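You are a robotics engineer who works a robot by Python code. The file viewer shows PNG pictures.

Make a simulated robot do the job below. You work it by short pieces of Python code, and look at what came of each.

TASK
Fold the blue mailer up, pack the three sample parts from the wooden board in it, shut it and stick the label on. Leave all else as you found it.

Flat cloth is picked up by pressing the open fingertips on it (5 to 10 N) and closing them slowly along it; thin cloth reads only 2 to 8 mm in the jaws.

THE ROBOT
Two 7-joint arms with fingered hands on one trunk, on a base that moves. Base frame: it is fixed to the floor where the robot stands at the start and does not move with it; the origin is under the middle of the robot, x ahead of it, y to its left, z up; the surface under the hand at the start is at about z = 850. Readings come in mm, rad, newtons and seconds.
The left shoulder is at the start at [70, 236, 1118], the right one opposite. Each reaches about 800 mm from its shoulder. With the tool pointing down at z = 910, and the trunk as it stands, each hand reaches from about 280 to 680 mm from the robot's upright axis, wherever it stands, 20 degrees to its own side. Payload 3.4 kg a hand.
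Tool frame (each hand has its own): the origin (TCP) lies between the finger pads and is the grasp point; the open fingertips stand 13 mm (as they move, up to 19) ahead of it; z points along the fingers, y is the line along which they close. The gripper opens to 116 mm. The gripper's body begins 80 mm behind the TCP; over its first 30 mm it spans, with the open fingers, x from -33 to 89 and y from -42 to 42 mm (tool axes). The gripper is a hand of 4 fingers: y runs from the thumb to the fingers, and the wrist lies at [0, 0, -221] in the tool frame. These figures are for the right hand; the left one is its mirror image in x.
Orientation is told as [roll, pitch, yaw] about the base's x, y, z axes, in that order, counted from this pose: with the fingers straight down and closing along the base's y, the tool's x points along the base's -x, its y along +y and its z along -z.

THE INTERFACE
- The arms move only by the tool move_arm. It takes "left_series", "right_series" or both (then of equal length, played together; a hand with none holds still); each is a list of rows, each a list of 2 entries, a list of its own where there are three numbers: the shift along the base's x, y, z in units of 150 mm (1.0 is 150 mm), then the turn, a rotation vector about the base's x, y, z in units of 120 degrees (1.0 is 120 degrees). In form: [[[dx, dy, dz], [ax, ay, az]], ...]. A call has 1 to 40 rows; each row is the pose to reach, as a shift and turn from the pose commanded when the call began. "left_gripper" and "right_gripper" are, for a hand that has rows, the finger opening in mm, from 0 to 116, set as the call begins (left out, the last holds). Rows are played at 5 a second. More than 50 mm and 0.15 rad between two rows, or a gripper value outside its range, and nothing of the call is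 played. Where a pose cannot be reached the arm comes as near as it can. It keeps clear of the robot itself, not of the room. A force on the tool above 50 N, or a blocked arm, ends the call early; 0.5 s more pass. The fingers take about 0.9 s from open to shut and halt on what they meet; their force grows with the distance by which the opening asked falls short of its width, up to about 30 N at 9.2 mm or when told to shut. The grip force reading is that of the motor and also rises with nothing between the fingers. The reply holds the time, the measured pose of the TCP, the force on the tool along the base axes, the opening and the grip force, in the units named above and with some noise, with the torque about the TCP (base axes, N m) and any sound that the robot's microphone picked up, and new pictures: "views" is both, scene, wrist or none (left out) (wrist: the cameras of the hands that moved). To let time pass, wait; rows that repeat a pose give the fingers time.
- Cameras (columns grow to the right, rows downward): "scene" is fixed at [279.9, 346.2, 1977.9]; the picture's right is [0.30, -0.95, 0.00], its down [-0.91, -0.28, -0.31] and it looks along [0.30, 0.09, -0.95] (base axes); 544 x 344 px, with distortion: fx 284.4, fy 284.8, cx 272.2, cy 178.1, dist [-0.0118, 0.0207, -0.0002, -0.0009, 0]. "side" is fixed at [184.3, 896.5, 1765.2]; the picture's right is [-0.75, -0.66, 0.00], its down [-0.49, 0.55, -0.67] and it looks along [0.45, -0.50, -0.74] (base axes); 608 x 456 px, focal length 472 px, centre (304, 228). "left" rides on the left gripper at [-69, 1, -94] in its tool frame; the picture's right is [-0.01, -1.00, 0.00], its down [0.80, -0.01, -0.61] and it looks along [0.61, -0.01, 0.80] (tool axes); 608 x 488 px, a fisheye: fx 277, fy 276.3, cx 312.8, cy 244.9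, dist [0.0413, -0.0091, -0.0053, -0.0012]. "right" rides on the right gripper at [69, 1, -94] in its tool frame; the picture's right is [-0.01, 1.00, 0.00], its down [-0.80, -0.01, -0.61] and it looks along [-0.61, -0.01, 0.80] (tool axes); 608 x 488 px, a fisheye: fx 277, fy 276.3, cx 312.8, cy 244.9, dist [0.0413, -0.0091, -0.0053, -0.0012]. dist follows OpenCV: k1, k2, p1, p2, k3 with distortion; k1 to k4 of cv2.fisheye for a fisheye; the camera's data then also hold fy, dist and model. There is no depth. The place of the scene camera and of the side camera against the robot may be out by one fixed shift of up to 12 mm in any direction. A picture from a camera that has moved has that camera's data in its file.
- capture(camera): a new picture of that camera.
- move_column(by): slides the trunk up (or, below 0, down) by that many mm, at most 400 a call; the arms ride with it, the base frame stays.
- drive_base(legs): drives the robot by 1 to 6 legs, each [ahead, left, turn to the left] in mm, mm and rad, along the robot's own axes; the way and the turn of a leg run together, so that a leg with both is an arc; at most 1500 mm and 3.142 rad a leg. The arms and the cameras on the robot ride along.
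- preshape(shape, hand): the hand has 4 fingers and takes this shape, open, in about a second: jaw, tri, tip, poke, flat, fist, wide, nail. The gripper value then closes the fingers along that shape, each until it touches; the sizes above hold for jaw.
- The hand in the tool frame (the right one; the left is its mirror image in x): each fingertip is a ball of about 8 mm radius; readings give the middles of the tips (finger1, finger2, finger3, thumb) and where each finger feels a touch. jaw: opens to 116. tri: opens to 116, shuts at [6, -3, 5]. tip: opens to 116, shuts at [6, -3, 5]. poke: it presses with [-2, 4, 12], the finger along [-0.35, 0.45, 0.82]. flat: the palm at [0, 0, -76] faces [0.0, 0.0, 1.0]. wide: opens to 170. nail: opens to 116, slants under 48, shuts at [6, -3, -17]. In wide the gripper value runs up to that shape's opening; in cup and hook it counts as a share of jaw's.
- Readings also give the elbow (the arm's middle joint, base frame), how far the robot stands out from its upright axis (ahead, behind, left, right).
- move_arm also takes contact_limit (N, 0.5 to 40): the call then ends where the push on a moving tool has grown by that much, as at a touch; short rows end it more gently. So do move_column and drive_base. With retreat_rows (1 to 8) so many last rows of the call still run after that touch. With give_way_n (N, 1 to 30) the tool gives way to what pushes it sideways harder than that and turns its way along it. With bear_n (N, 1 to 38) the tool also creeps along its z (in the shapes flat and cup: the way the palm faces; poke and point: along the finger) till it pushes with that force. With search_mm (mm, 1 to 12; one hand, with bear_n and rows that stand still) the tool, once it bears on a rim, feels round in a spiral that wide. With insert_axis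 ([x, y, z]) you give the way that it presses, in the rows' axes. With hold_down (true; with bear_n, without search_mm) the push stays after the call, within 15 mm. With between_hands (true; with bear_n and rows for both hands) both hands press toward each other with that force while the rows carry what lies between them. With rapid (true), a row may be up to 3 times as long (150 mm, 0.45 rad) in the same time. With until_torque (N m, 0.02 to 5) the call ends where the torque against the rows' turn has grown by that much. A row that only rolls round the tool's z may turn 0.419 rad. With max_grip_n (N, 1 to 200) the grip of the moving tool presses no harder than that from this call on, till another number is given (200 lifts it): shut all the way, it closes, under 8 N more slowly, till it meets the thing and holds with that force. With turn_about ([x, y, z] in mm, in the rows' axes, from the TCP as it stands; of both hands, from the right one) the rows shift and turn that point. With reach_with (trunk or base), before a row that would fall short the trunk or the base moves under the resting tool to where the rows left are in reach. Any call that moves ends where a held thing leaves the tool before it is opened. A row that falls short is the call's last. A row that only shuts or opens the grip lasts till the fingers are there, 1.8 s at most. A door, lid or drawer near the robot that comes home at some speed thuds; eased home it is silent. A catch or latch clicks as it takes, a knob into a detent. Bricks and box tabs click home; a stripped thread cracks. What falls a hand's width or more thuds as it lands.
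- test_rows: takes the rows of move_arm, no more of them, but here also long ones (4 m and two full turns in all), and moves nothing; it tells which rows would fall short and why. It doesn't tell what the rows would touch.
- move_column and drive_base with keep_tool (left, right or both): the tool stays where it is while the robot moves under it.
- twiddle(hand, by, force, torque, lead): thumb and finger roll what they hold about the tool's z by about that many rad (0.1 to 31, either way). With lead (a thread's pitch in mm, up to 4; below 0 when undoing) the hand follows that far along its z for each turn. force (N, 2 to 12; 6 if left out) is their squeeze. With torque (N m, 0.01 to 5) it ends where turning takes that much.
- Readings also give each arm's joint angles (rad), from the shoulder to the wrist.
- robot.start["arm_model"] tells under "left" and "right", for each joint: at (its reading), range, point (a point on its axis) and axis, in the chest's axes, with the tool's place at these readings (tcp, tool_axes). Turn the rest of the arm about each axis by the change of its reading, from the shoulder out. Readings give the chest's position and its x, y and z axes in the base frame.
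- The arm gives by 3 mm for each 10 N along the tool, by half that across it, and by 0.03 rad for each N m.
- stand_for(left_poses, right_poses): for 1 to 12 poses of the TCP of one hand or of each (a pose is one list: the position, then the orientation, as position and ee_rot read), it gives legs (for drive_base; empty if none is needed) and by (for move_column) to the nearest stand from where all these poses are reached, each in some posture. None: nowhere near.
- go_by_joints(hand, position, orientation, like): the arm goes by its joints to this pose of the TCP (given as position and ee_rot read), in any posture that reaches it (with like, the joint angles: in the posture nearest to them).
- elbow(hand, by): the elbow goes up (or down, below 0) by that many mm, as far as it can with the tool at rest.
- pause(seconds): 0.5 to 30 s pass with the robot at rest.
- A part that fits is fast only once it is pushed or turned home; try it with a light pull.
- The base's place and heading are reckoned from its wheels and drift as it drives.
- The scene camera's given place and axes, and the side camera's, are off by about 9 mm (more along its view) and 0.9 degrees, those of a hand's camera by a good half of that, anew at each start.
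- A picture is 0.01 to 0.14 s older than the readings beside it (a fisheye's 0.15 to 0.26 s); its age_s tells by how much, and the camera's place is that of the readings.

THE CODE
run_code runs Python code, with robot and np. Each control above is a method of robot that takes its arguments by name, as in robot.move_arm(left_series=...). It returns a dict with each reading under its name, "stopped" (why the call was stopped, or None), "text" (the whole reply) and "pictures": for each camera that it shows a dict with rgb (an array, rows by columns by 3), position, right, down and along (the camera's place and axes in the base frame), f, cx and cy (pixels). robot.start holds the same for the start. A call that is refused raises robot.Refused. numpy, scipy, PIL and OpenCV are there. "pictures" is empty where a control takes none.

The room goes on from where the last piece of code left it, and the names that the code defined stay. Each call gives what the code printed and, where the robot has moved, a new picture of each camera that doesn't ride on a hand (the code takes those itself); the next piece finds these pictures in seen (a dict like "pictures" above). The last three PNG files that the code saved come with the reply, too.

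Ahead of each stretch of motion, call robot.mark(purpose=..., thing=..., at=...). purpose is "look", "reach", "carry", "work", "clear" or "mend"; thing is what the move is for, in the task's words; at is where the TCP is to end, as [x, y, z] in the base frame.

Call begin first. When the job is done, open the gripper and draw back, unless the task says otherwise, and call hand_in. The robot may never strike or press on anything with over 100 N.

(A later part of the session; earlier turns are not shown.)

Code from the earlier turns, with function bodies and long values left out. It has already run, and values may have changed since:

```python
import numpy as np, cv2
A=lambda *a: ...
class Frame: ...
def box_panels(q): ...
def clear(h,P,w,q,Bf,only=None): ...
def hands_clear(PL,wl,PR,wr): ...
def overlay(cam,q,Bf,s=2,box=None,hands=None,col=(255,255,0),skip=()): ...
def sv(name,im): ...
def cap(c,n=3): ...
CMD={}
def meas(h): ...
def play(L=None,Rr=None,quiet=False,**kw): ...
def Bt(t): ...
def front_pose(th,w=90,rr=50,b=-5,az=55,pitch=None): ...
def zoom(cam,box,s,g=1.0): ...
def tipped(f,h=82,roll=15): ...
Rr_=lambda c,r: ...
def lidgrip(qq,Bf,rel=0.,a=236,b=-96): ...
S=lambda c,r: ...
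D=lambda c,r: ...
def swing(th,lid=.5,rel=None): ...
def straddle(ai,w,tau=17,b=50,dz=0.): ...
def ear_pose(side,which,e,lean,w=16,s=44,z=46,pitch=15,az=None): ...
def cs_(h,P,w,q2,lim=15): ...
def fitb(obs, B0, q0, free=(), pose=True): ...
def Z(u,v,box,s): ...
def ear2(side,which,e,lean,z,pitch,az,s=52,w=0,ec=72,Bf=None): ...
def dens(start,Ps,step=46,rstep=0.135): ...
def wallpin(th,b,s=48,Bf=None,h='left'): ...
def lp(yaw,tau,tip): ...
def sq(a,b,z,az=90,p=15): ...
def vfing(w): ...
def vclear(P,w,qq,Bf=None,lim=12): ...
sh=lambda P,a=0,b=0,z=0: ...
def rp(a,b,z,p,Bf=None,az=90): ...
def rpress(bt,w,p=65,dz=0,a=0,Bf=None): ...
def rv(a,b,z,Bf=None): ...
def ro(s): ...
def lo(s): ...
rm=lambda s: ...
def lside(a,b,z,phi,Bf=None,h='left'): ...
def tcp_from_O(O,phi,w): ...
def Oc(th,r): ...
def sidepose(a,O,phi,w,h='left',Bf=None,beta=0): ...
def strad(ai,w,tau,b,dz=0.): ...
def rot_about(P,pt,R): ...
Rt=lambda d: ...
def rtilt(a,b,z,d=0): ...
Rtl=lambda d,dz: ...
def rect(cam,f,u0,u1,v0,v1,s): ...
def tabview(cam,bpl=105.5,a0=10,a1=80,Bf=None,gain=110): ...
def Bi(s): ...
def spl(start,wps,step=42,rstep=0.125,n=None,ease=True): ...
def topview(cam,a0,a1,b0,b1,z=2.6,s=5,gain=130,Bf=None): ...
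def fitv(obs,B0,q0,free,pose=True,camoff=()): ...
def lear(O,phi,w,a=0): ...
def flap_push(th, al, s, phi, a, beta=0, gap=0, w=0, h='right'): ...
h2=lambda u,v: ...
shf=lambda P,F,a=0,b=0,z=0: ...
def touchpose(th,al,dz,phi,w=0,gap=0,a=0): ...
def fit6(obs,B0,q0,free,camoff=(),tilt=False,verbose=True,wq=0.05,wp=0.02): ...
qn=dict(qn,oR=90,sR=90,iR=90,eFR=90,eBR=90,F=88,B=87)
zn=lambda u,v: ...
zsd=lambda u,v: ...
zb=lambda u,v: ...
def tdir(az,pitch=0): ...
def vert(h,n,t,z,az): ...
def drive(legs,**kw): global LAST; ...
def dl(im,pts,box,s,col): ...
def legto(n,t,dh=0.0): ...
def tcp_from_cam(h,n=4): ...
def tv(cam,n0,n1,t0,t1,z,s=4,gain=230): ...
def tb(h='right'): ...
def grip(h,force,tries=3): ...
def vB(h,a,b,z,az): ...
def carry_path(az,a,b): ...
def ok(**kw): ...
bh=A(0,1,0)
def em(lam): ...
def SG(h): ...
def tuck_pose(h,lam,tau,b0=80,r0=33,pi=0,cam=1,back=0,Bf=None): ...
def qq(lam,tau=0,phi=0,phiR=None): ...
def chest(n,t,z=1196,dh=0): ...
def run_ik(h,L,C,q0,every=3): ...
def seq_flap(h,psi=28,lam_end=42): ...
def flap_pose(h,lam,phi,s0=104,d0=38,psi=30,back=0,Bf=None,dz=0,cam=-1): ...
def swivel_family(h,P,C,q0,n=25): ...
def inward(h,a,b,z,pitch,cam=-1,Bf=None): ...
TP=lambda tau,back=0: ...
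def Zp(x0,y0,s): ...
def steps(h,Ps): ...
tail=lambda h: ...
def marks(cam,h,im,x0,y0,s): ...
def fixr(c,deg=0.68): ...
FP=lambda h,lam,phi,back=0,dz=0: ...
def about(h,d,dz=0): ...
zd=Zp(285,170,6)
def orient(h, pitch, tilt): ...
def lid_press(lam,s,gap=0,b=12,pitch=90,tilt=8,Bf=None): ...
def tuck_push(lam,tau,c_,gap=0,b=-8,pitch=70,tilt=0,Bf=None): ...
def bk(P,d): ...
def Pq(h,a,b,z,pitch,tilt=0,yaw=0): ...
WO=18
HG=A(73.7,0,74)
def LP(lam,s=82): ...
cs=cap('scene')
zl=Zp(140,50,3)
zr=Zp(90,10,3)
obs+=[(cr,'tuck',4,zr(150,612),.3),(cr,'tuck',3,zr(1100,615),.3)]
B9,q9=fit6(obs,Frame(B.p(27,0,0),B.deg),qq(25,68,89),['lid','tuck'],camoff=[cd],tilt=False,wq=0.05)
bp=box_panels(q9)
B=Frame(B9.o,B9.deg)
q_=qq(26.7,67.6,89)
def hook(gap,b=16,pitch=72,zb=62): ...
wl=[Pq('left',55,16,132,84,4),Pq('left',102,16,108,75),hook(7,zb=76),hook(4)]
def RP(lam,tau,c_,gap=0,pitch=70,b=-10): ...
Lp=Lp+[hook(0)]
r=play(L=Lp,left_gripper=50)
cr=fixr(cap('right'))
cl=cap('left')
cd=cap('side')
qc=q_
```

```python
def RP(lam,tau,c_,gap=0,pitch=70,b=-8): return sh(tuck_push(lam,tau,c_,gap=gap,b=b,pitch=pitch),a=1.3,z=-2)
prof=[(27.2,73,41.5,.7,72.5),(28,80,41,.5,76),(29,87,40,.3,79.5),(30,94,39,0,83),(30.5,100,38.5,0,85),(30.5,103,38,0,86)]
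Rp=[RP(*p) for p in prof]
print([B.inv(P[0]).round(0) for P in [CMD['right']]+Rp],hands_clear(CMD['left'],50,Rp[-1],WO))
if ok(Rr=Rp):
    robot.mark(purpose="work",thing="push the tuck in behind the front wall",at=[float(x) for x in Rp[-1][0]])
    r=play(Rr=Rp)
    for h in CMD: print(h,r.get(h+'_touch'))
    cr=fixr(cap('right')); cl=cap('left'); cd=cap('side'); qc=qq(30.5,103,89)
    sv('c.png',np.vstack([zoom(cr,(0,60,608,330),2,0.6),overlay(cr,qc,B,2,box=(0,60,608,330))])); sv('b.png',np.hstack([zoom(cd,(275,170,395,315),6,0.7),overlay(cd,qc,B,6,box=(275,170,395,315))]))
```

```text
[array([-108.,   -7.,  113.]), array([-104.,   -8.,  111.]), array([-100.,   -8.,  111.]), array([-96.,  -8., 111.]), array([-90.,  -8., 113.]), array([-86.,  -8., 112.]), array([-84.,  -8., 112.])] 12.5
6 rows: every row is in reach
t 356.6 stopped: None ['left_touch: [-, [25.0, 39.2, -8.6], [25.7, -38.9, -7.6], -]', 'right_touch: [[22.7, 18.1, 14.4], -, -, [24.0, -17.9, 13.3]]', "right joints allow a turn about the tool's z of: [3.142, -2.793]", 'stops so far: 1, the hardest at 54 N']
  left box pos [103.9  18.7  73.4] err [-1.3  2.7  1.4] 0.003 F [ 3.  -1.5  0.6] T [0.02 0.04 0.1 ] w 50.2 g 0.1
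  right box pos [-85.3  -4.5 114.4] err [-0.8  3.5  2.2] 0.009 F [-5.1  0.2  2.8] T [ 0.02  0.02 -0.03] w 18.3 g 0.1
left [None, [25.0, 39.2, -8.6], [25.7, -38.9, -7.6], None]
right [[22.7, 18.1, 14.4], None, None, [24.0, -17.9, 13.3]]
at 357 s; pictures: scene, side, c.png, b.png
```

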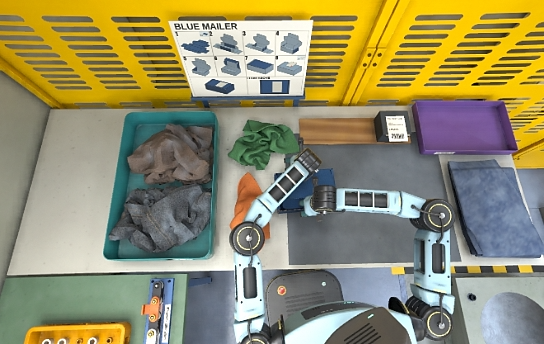

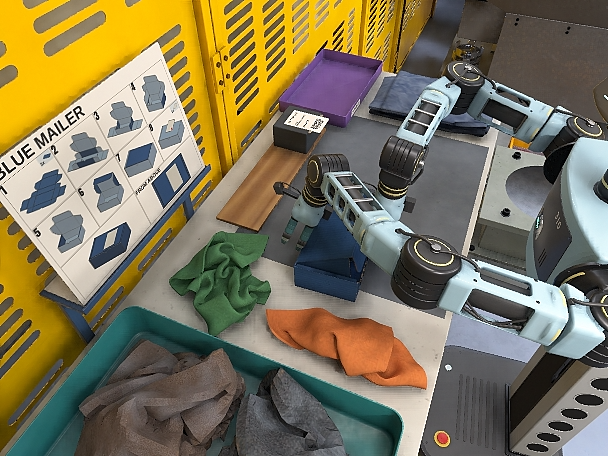

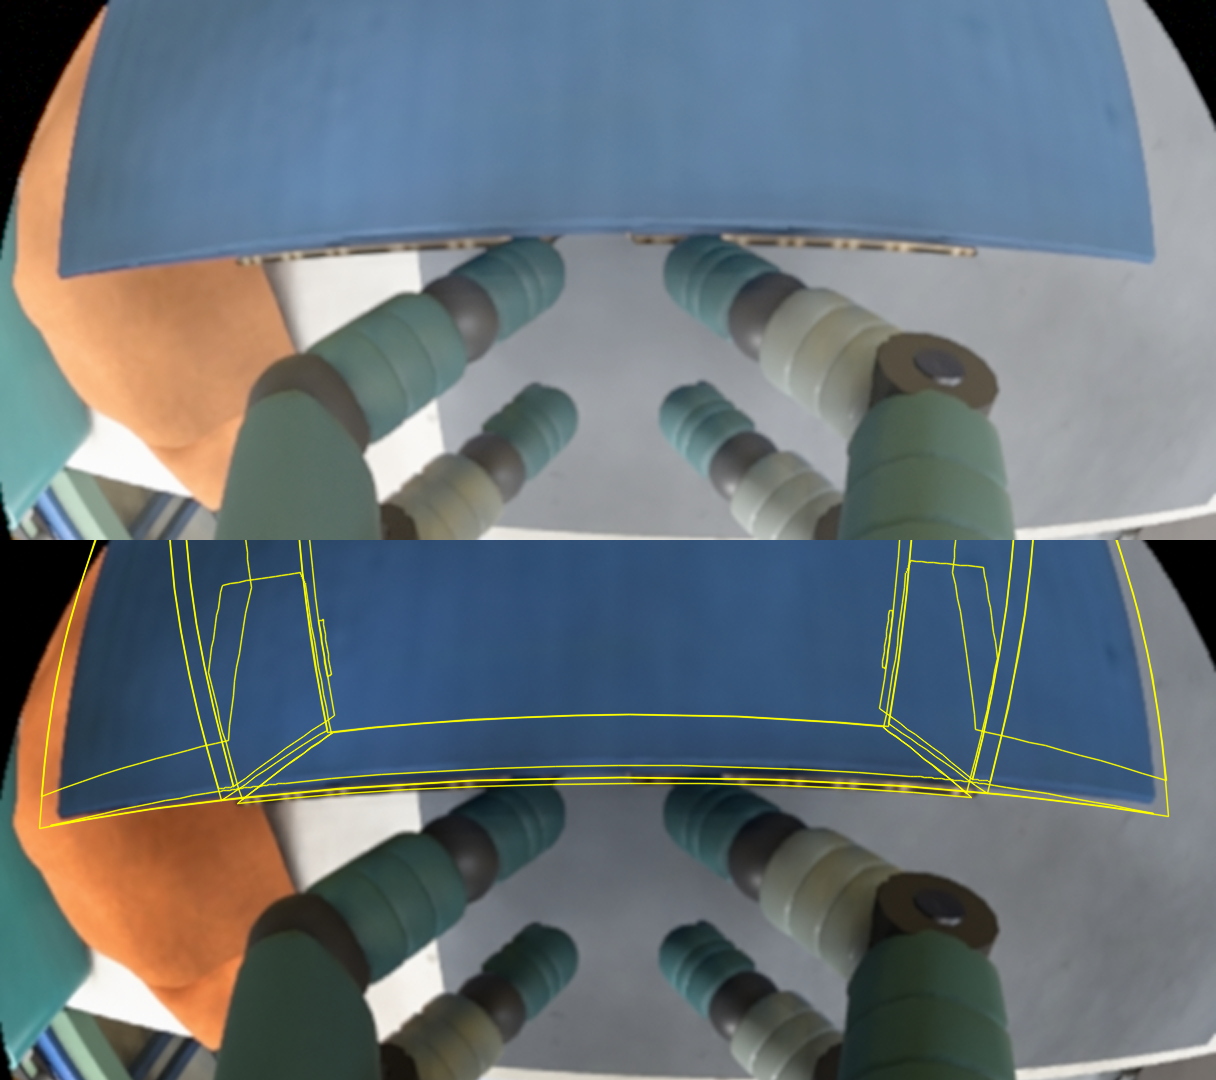

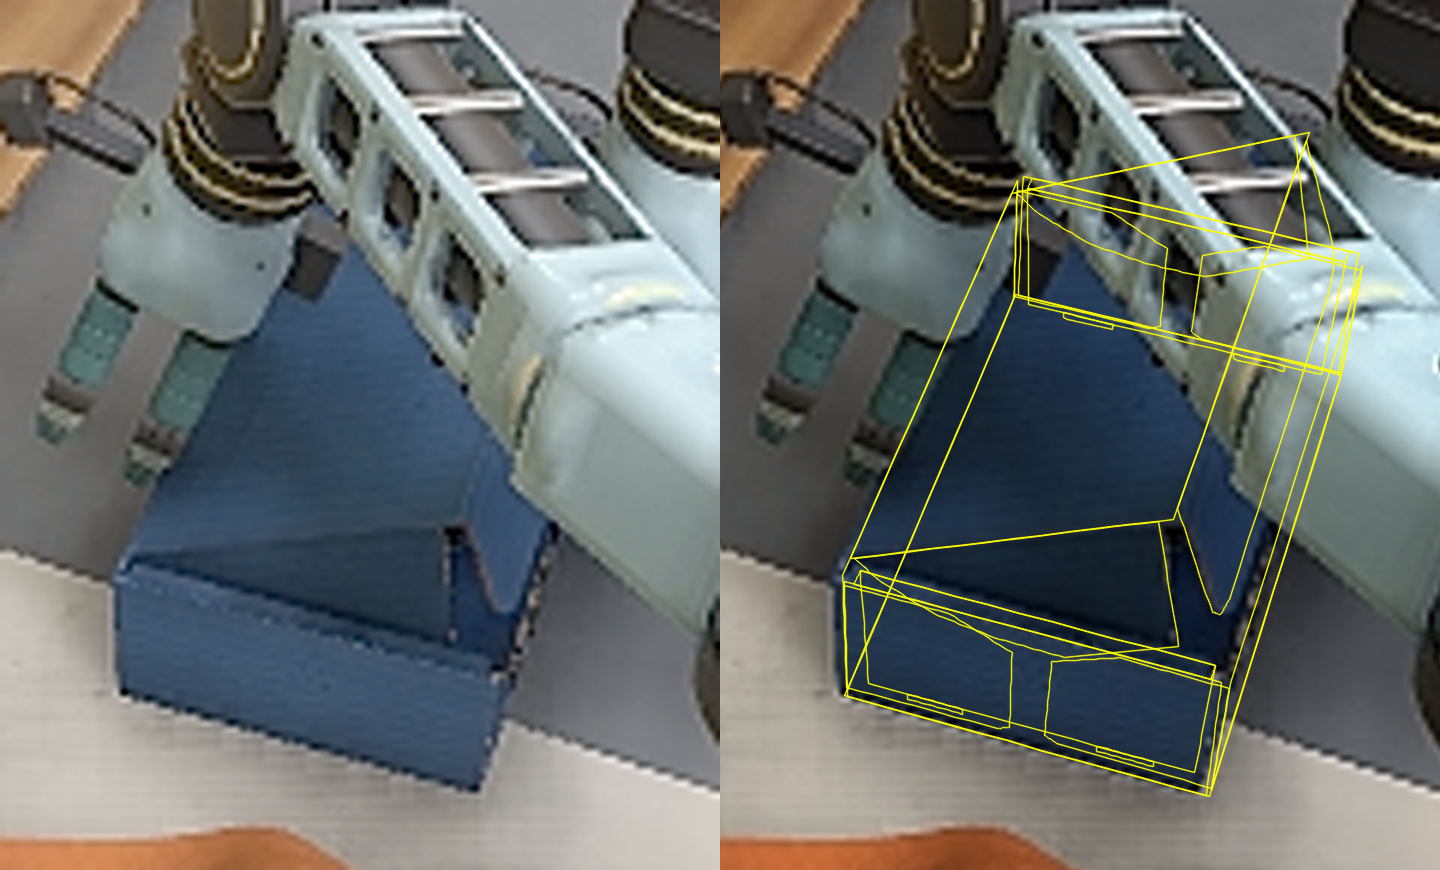

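```python
zd=Zp(275,170,6); zr=Zp(0,60,2)
obs=[(cr,'lid',2,zr(62,275),1),(cr,'lid',1,zr(1152,260),1),(cr,'F',2,zr(238,262),1),(cr,'F',3,zr(976,253),1),
(cd,None,(73.2,114.7,0),zd(121,692),1),(cd,None,(-73.2,114.7,0),zd(478,792),1),(cd,'lid',2,zd(462,525),1),(cd,'B',2,zd(120,568),.7),(cd,'F',2,zd(508,675),.7),(cd,'tuck',5,zd(503,612),1),(cd,'dL',6,zd(445,531),.7),(cd,'tuck',7,zd(467,519),1)]
B10,q10=fit6(obs,B,qq(28.5,100,89),['lid','tuck','F'],camoff=[cd],tilt=False,wq=0.1)
print('lam',180-q10['B']-q10['lid']); bp=box_panels(q10); print(bp['lid'][1].round(1),bp['tuck'][3].round(1),bp['F'][2].round(1))
for h in CMD: print(h,B10.inv(meas(h)[0]).round(1),B10.inv(CMD[h][0]).round(1),{k:round(float(v[0]),1) for k,v in clear(h,meas(h),WO,q10,B10).items() if v[0]<25})
sv('b.png',zoom(cd,(330,235,380,290),16,0.6))
```

```text
T [676.8  88.2   0. ] yaw 4.8 d [ 3.2 -1.1  0.2] dz,rx,ry [0. 0. 0.] {'lid': 62.6, 'tuck': 100.8, 'F': 86.8} off [-0.4 -1.5  0.4] 
err [0.1 0.3 1.  0.3 0.3 1.2 0.6 0.1 0.7 1.1 0.7 1.2]
lam 27.717590068364707
[ -49.6 -102.5  138.8] [-68.8 -82.   75.9] [-77.1 110.7  71. ]
left [100.8  19.4  73.4] [102.   16.7  72. ] {'B': -2.1, 'lid': -2.1}
right [-88.6  -3.  114.4] [-87.8  -6.5 112.2] {'lid': 10.3, 'tuck': 1.3}
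at 357 s; pictures: b.png
```

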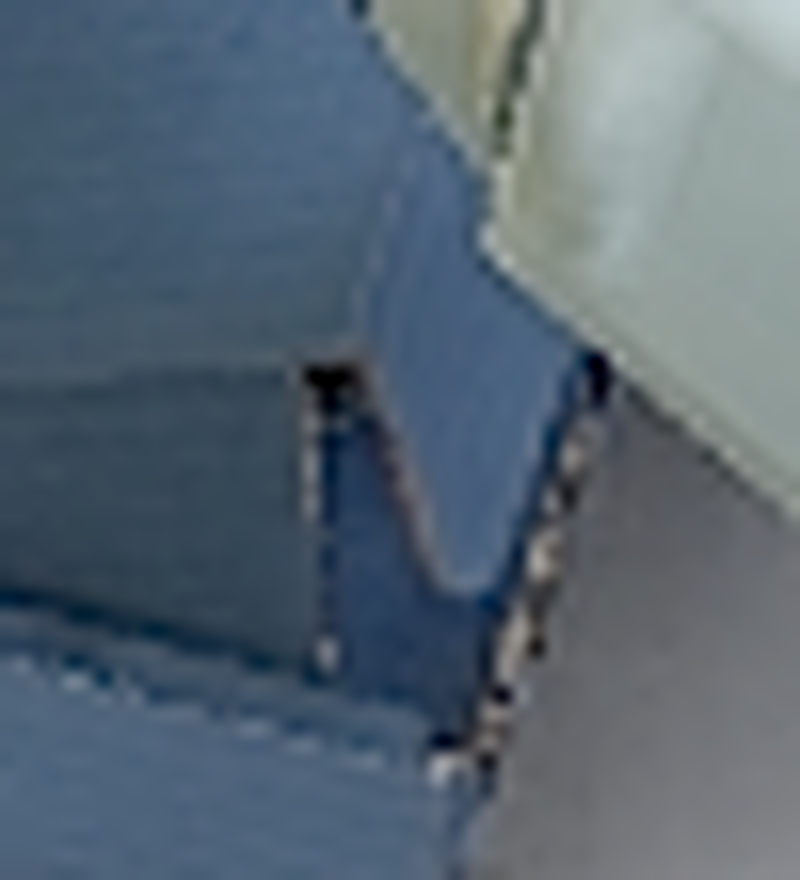

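```python
B=Frame(B10.o,B10.deg); qn['F']=87.3
R00=CMD['right']; ref=tuck_push(27.7,100.8,35.5,pitch=86)
def RQ(lam,tau,c_,pitch):
    P=tuck_push(lam,tau,c_,pitch=pitch); return (R00[0]+P[0]-ref[0],P[1])
prof=[(26.5,102,35.5,86.5),(24.8,103,35.7,87),(23,102.5,36,87.5),(21.5,101.8,36.2,88),(20.5,101.2,36.4,88)]
Rp=[RQ(*p) for p in prof]
print([B.inv(P[0]).round(0) for P in [CMD['right']]+Rp],[hands_clear(CMD['left'],50,P,WO) for P in Rp],cs_('right',Rp[-1],WO,qq(20.5,101,89),12))
if ok(Rr=Rp):
    robot.mark(purpose="work",thing="lower the tuck inside the front wall",at=[float(x) for x in Rp[-1][0]])
    r=play(Rr=Rp,contact_limit=12)
    for h in CMD: print(h,r.get(h+'_touch'))
    cr=fixr(cap('right')); cl=cap('left'); cd=cap('side'); qc=qq(20.5,101,89)
    sv('c.png',np.vstack([zoom(cr,(0,60,608,330),2,0.6),overlay(cr,qc,B,2,box=(0,60,608,330))])); sv('b.png',np.hstack([zoom(cd,(275,170,395,315),6,0.7),overlay(cd,qc,B,6,box=(275,170,395,315))])); sv('a.png',zoom(cd,(330,235,380,290),16,0.6))
```

```text
[array([-88.,  -7., 112.]), array([-88.,  -7., 109.]), array([-88.,  -7., 104.]), array([-89.,  -7., 100.]), array([-90.,  -7.,  96.]), array([-91.,  -7.,  94.])] [np.float64(14.6), np.float64(18.1), np.float64(22.1), np.float64(24.9), np.float64(24.1)] {'F': (9.7, 7), 'lid': (3.6, 3), 'tuck': (-0.4, 7)}
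5 rows: every row is in reach
t 358.2 stopped: None ['left_touch: [-, [24.6, 37.9, -8.3], [25.2, -38.5, -8.1], -]', 'right_touch: [[23.6, 18.2, 8.6], -, -, [25.4, -17.1, 8.1]]', "right joints allow a turn about the tool's z of: [3.142, -2.793]", 'stops so far: 1, the hardest at 54 N']
  left box pos [100.7  19.1  73.5] err [-1.4  2.4  1.5] 0.002 F [ 3.3 -1.9  1.9] T [-0.07  0.07  0.  ] w 49.8 g 0.1
  right box pos [-91.1  -3.8  96.1] err [-0.4  2.8  2.4] 0.002 F [-3.3 -0.1  2.2] T [-0.01 -0.03  0.  ] w 17.1 g 0.0
left [None, [24.6, 37.9, -8.3], [25.2, -38.5, -8.1], None]
right [[23.6, 18.2, 8.6], None, None, [25.4, -17.1, 8.1]]
at 358 s; pictures: scene, side, c.png, b.png, a.png
```

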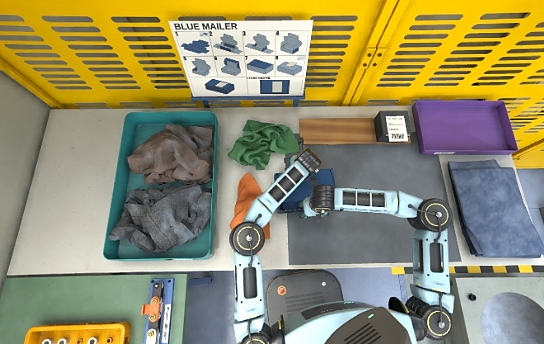

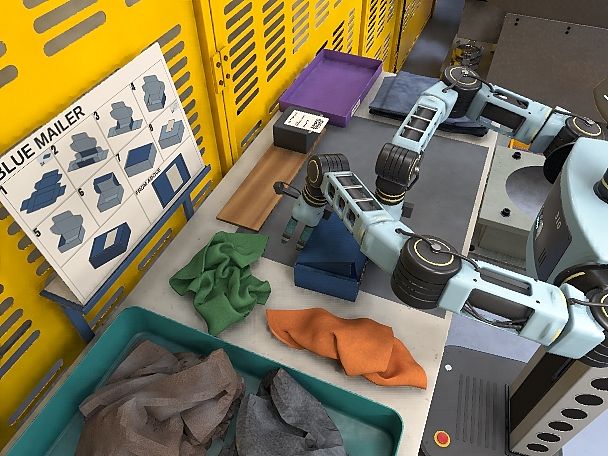

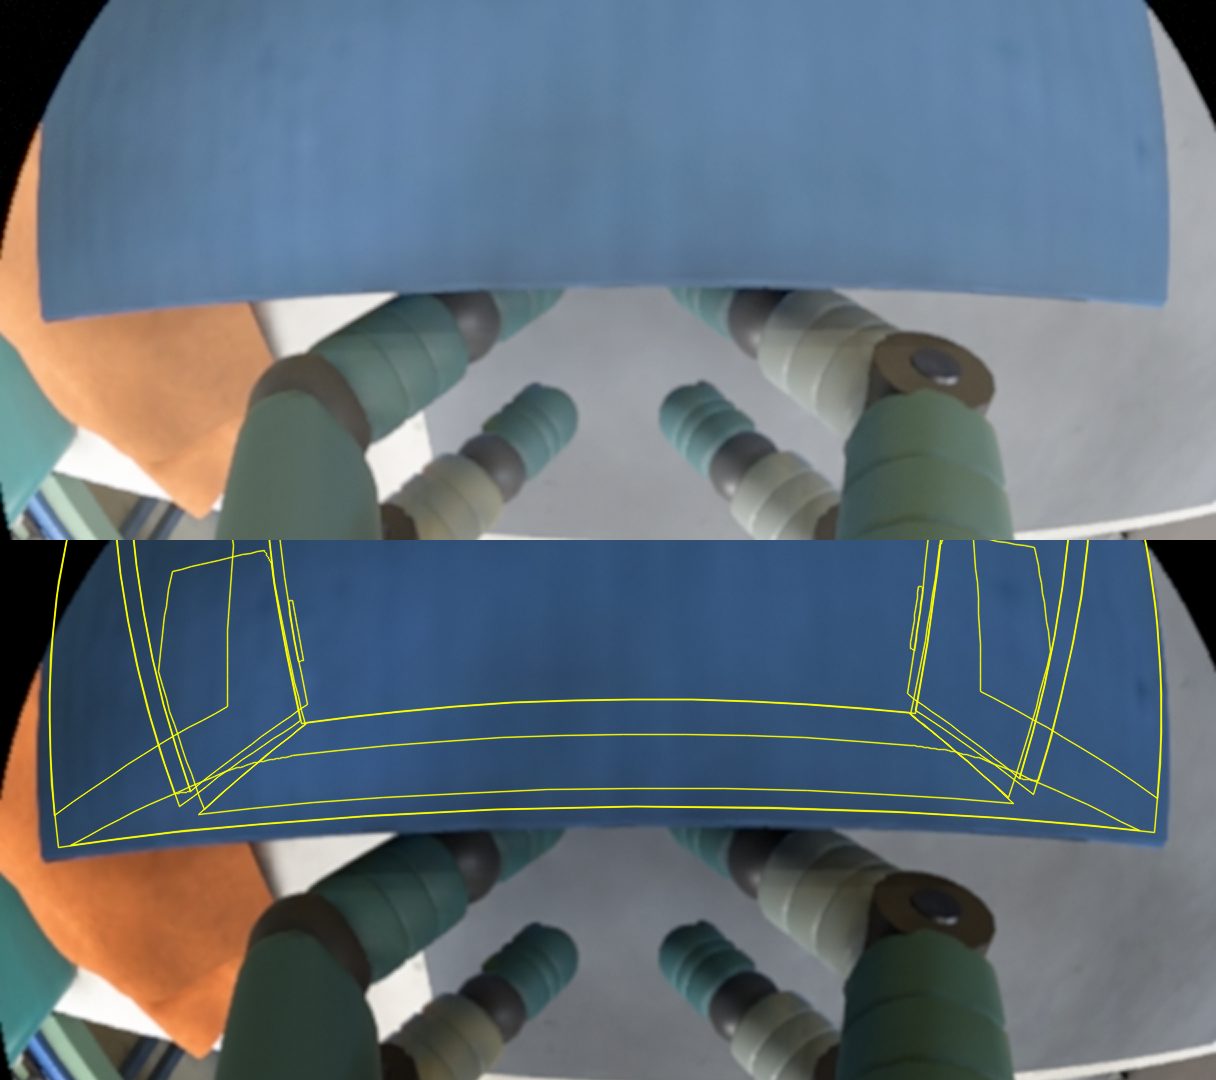

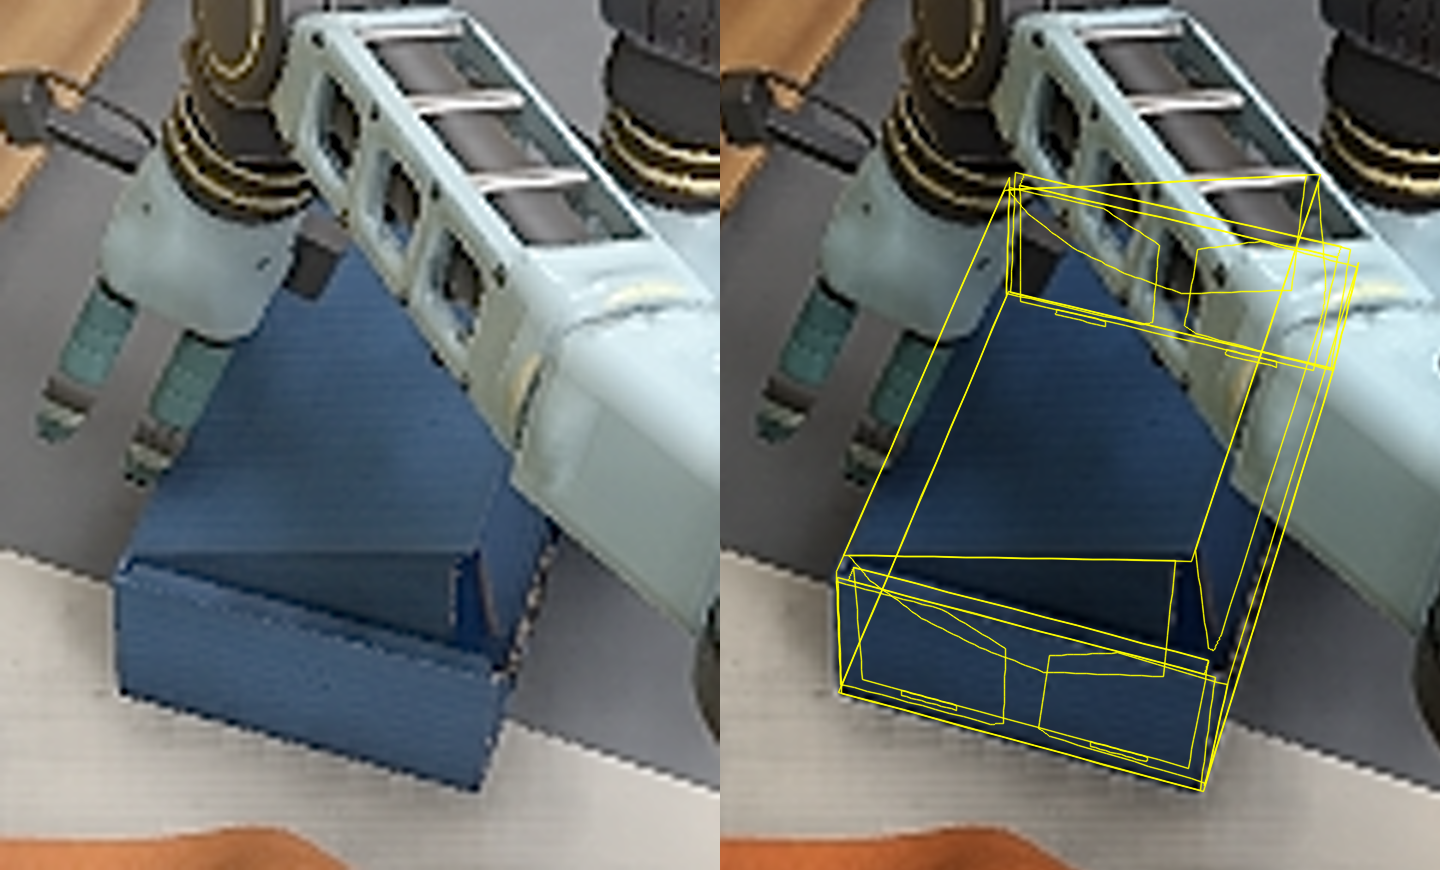

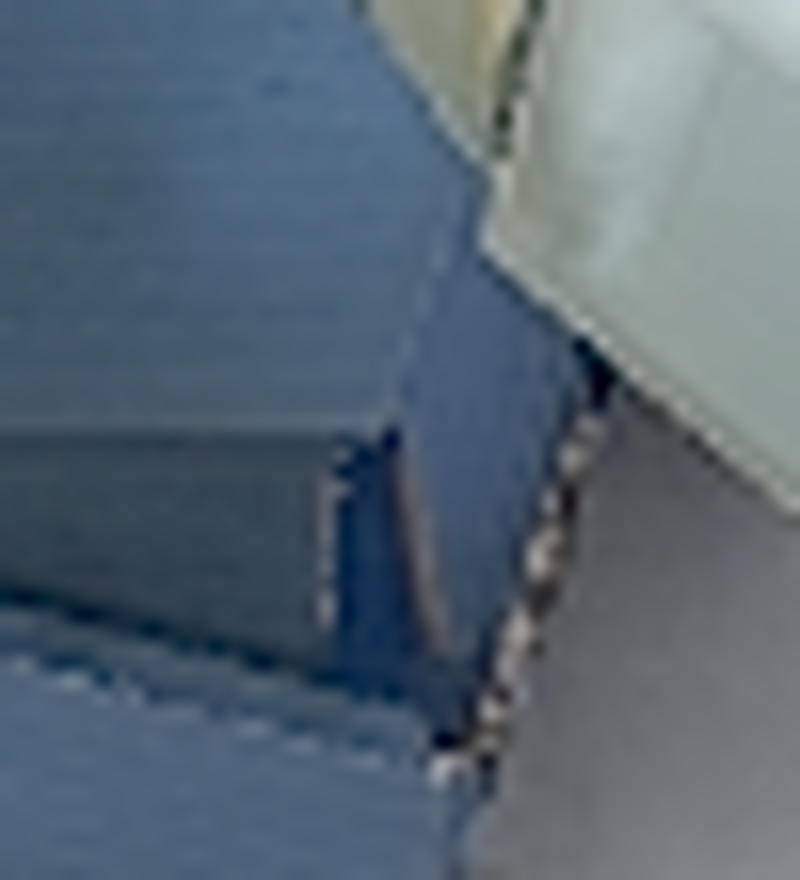

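```python
R1=[RQ(19.2,100.5,36.5,88),RQ(17.8,99.3,36.6,88)]
def lidp(lam,s,gap,pitch,b=56):
    e,m=em(lam); R_,z,c=orient('left',pitch,0)
    ball=HG+s*e-(11.5+gap)*m+b*bh
    return B.P(ball-4.3*z+19*c,R_)
L0_=CMD['left']; qc=qq(19,98,89)
wl=[sh(L0_,a=6,z=14),Pq('left',100,26,116,77),Pq('left',55,46,142,88),lidp(19.5,100,12,95),lidp(19.5,100,2,95)]
Lp=[L0_,L0_]+spl(L0_,wl,step=34,rstep=0.1); Rp=R1+[R1[-1]]*(len(Lp)-2)
for i,P in enumerate(Lp): print(i,B.inv(P[0]).round(0),cs_('left',P,50,qc,14),hands_clear(P,50,Rp[i],WO))
print(cs_('right',R1[-1],WO,qc,12))
okk=ok(L=Lp,Rr=Rp)
```

```text
0 [102.  17.  72.] {'B': (-2.3, 5), 'lid': (-2.3, 5)} 23.1
1 [102.  17.  72.] {'B': (-2.3, 5), 'lid': (-2.3, 5)} 22.4
2 [108.  17.  88.] {'B': (8.9, 7), 'lid': (8.9, 7)} 23.5
3 [102.  25. 113.] {} 32.1
4 [ 86.  32. 130.] {} 42.3
5 [ 64.  42. 141.] {} 35.3
6 [ 37.  51. 141.] {} 15.2
7 [  9.  56. 134.] {} -1.5
8 [  3.  56. 123.] {'lid': (4.3, 7), 'dL': (9.9, 7)} 1.6
{'F': (2.9, 7), 'lid': (4.2, 3), 'tuck': (-1.4, 7)}
9 rows: every row is in reach
at 358 s; pictures: scene, side
```

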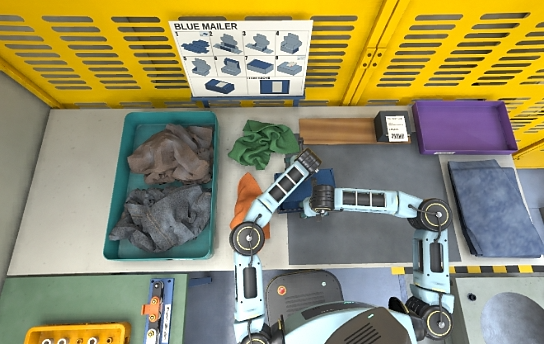

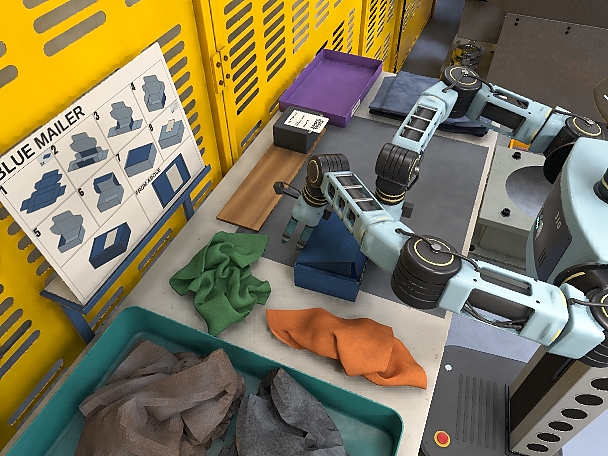

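```python
wl=[sh(L0_,a=6,z=14),Pq('left',100,30,116,77),Pq('left',62,58,138,87),lidp(19.5,84,12,93,b=64),lidp(19.5,84,2,93,b=64)]
Lp=[L0_,L0_]+spl(L0_,wl,step=34,rstep=0.1); Rp=R1+[R1[-1]]*(len(Lp)-2)
for i,P in enumerate(Lp): print(i,B.inv(P[0]).round(0),cs_('left',P,50,qc,14),hands_clear(P,50,Rp[i],WO))
okk=ok(L=Lp,Rr=Rp)
if okk and min(hands_clear(P,50,Rp[i],WO) for i,P in enumerate(Lp))>11:
    robot.mark(purpose="work",thing="shut the mailer's lid",at=[float(x) for x in Lp[-1][0]])
    r=play(L=Lp,Rr=Rp)
    for h in CMD: print(h,r.get(h+'_touch'))
    cr=fixr(cap('right')); cl=cap('left'); cd=cap('side')
    sv('c.png',overlay(cl,qc,B,2)); sv('b.png',np.hstack([zoom(cd,(275,170,395,315),6,0.7),overlay(cd,qc,B,6,box=(275,170,395,315))])); sv('a.png',zoom(cd,(330,235,380,290),16,0.6))
```

```text
0 [102.  17.  72.] {'B': (-2.3, 5), 'lid': (-2.3, 5)} 23.1
1 [102.  17.  72.] {'B': (-2.3, 5), 'lid': (-2.3, 5)} 22.4
2 [108.  18.  90.] {'B': (9.3, 7), 'lid': (9.3, 7)} 23.7
3 [100.  30. 116.] {} 35.8
4 [ 82.  46. 132.] {} 49.7
5 [ 56.  60. 138.] {} 34.0
6 [ 25.  64. 130.] {} 14.7
7 [ 18.  64. 118.] {'lid': (4.2, 7), 'dL': (5.3, 7)} 15.8
8 rows: every row is in reach
t 360.3 stopped: None ['right_touch: [[26.2, 11.9, 4.7], -, -, [26.2, -16.8, 5.8]]', "left joints allow a turn about the tool's z of: [2.269, -3.84]", "right joints allow a turn about the tool's z of: [3.142, -2.793]", 'stops so far: 1, the hardest at 54 N']
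  left box pos [ 19.2  64.9 118.5] err [1.  0.9 0.4] 0.002 F [0.5 0.3 0.6] T [0.02 0.02 0.01] w 50.3 g 0.1
  right box pos [-90.9  -2.   87.3] err [1.5 4.5 0.2] 0.004 F [-1.7 -0.   0.4] T [-0.01  0.01  0.01] w 18.0 g 3.2
left None
right [[26.2, 11.9, 4.7], None, None, [26.2, -16.8, 5.8]]
at 360 s; pictures: scene, side, c.png, b.png, a.png
```

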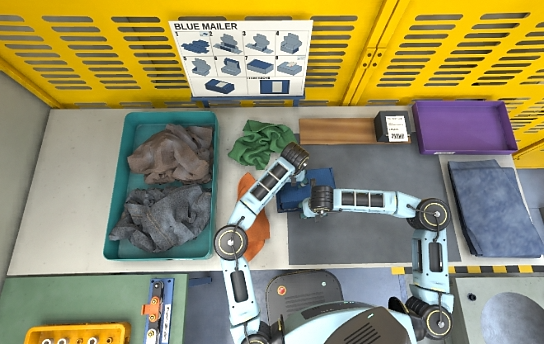

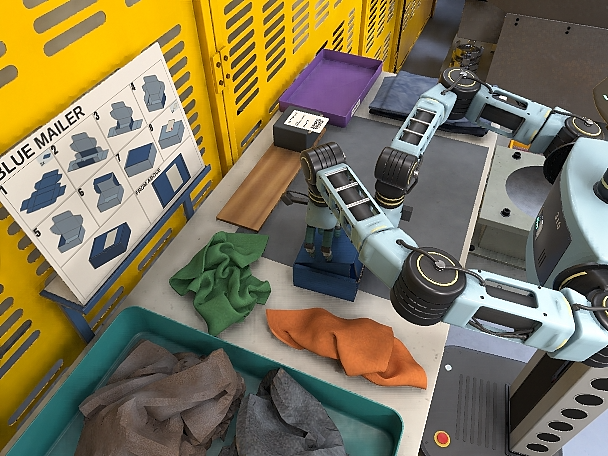

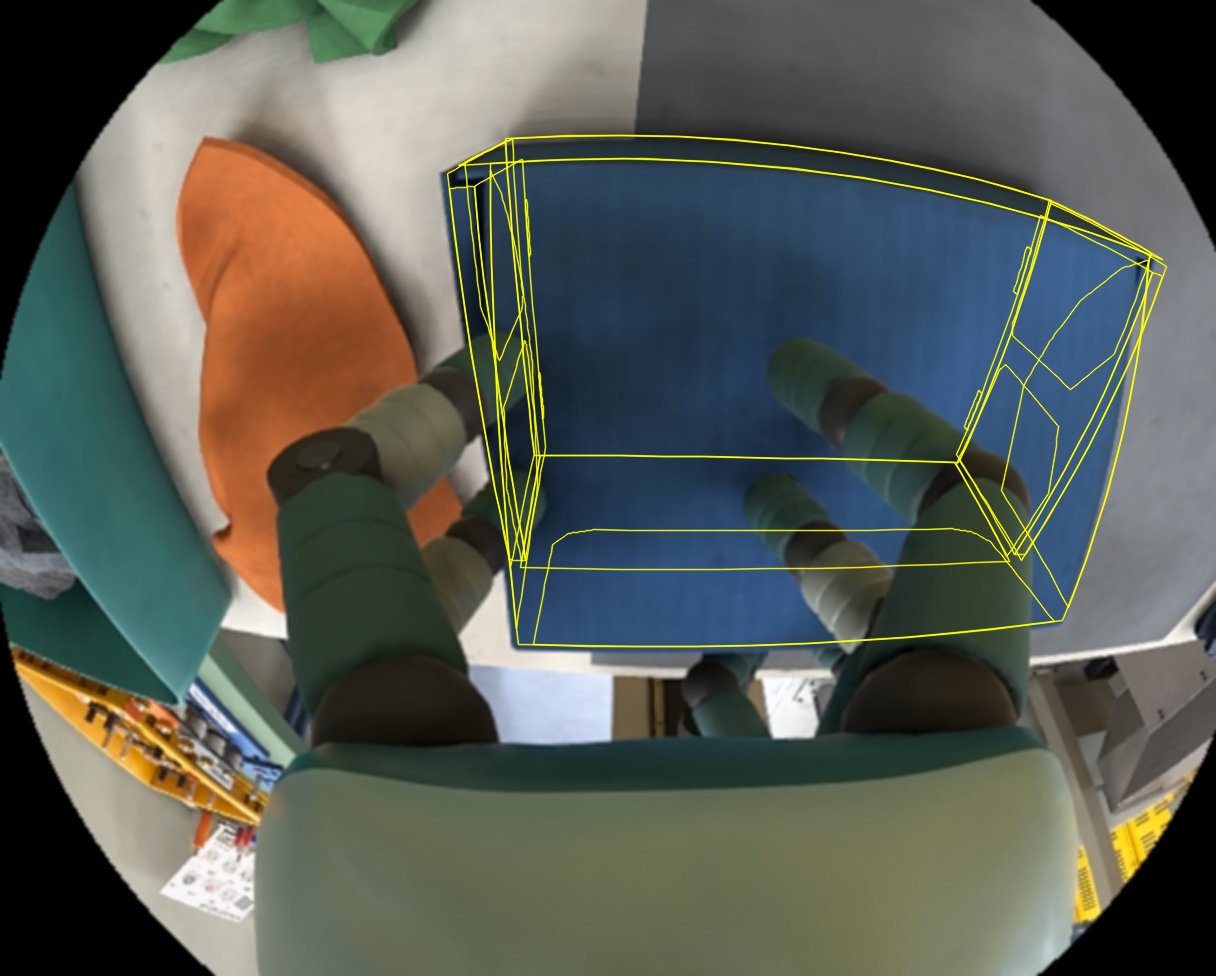

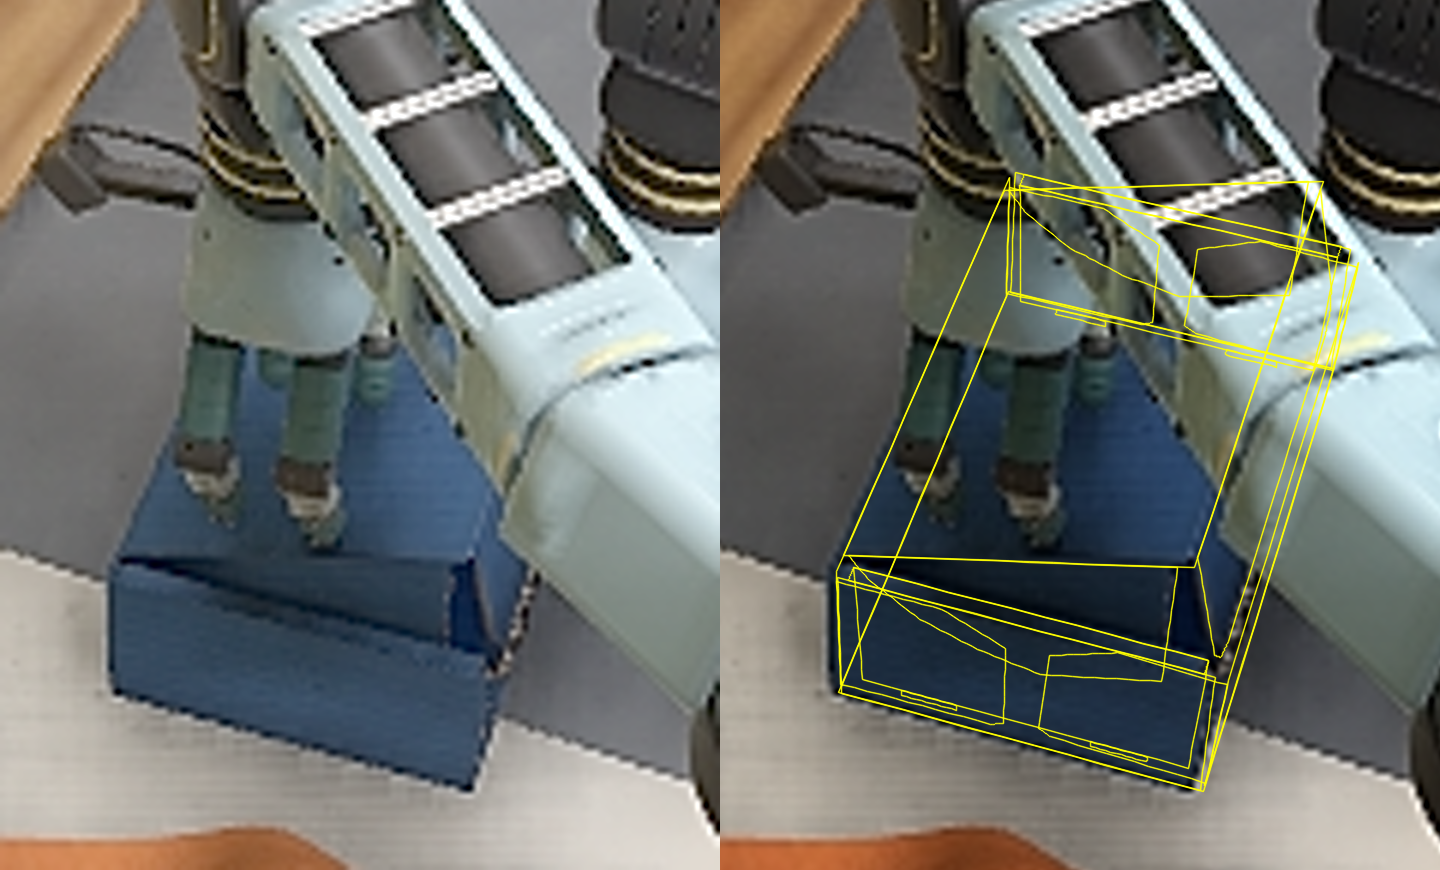

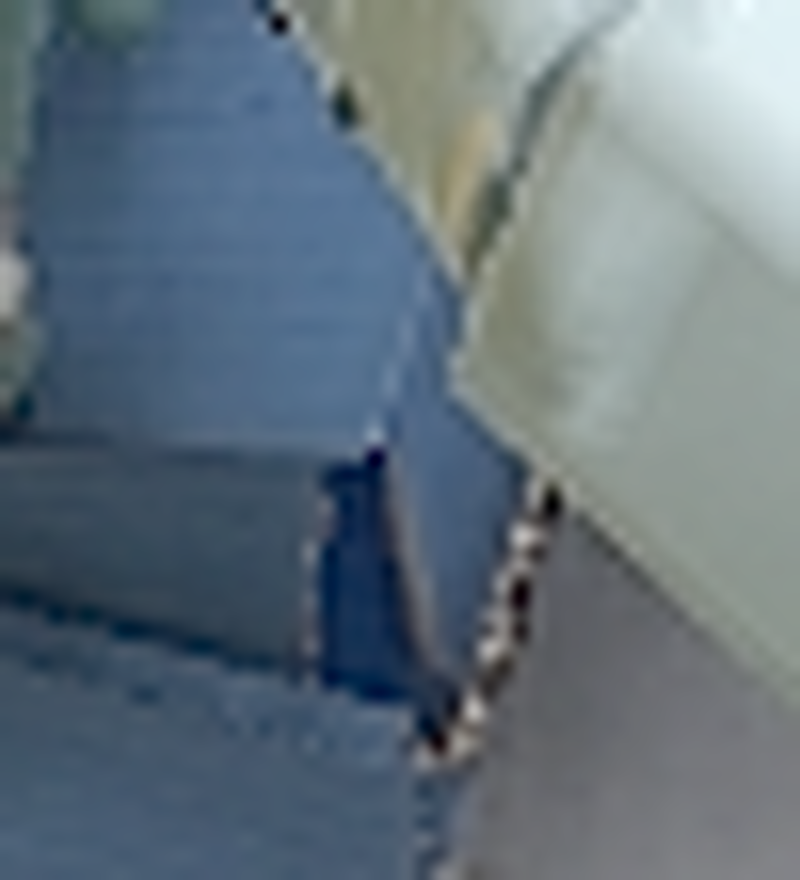

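```python
Bk=Frame(B.p(1,1.5,0),B.deg); B=Bk
R0_=CMD['right']
Lp=[lidp(19.5,85,1,93,b=63),lidp(19.5,90,1,92,b=57),lidp(19.3,96,0,91,b=50),lidp(15.5,96,0,90,b=48),lidp(11,96,0,89,b=48),lidp(6.5,96,0,88,b=48),lidp(3,96,0,87.5,b=48)]
Rp=[sh(R0_,a=-9),sh(R0_,a=-20,b=-14,z=6),sh(R0_,a=-27,b=-42,z=15),sh(R0_,a=-30,b=-70,z=23),sh(R0_,a=-30,b=-90,z=28),sh(R0_,a=-30,b=-100,z=30),sh(R0_,a=-30,b=-100,z=30)]
print([round(hands_clear(a,50,b,WO)) for a,b in zip(Lp,Rp)],B.inv(Lp[-1][0]).round(1))
if ok(L=Lp,Rr=Rp):
    robot.mark(purpose="work",thing="shut the mailer's lid",at=[float(x) for x in lidp(-1,96,0,87,b=48)[0]])
    r=play(L=Lp,Rr=Rp)
    for h in CMD: print(h,r.get(h+'_touch'))
    if not r['stopped'] and r['left_contact_force'][2]<10:
        Lp=[lidp(l,96,0,87,b=48) for l in (1.5,0,-1.5,-3,-4.5)]
        r=play(L=Lp,contact_limit=7)
        print(r.get('left_touch'))
    cl=cap('left'); cd=cap('side'); cr=fixr(cap('right')); qc=qq(0,90,89)
    sv('c.png',overlay(cl,qc,B,2)); sv('b.png',np.hstack([zoom(cd,(275,170,395,315),6,0.7),overlay(cd,qc,B,6,box=(275,170,395,315))])); sv('a.png',zoom(cr,(0,0,608,488),2,0.6))
```

```text
[22, 32, 50, 74, 81, 86, 85] [-2.8 48.  95.6]
7 rows: every row is in reach
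t 361.3 stopped: stopped in row 3 (right hand): the held thing left the tool; the commanded pose is now the measured one ['left_touch: [-, [22.8, 36.2, 14.1], -, -]', "left joints allow a turn about the tool's z of: [2.269, -3.84]", "right joints allow a turn about the tool's z of: [3.142, -2.793]", 'stops so far: 1, the hardest at 54 N', 'stopped in row 3 (right hand): the held thing left the tool; the commanded pose is now the measured one']
  left box pos [ 17.2  63.6 118. ] err [0. 0. 0.] 0.0 F [ 0.4 -0.4  1.7] T [-0.01  0.04  0.  ] w 50.3 g 0.1
  right box pos [-100.7   -6.3   87.2] err [0. 0. 0.] 0.0 F [0.1 0.5 0.5] T [-0.01  0.02  0.02] w 18.0 g 0.1
left [None, [22.8, 36.2, 14.1], None, None]
right None
at 361 s; pictures: scene, side, c.png, b.png, a.png
```

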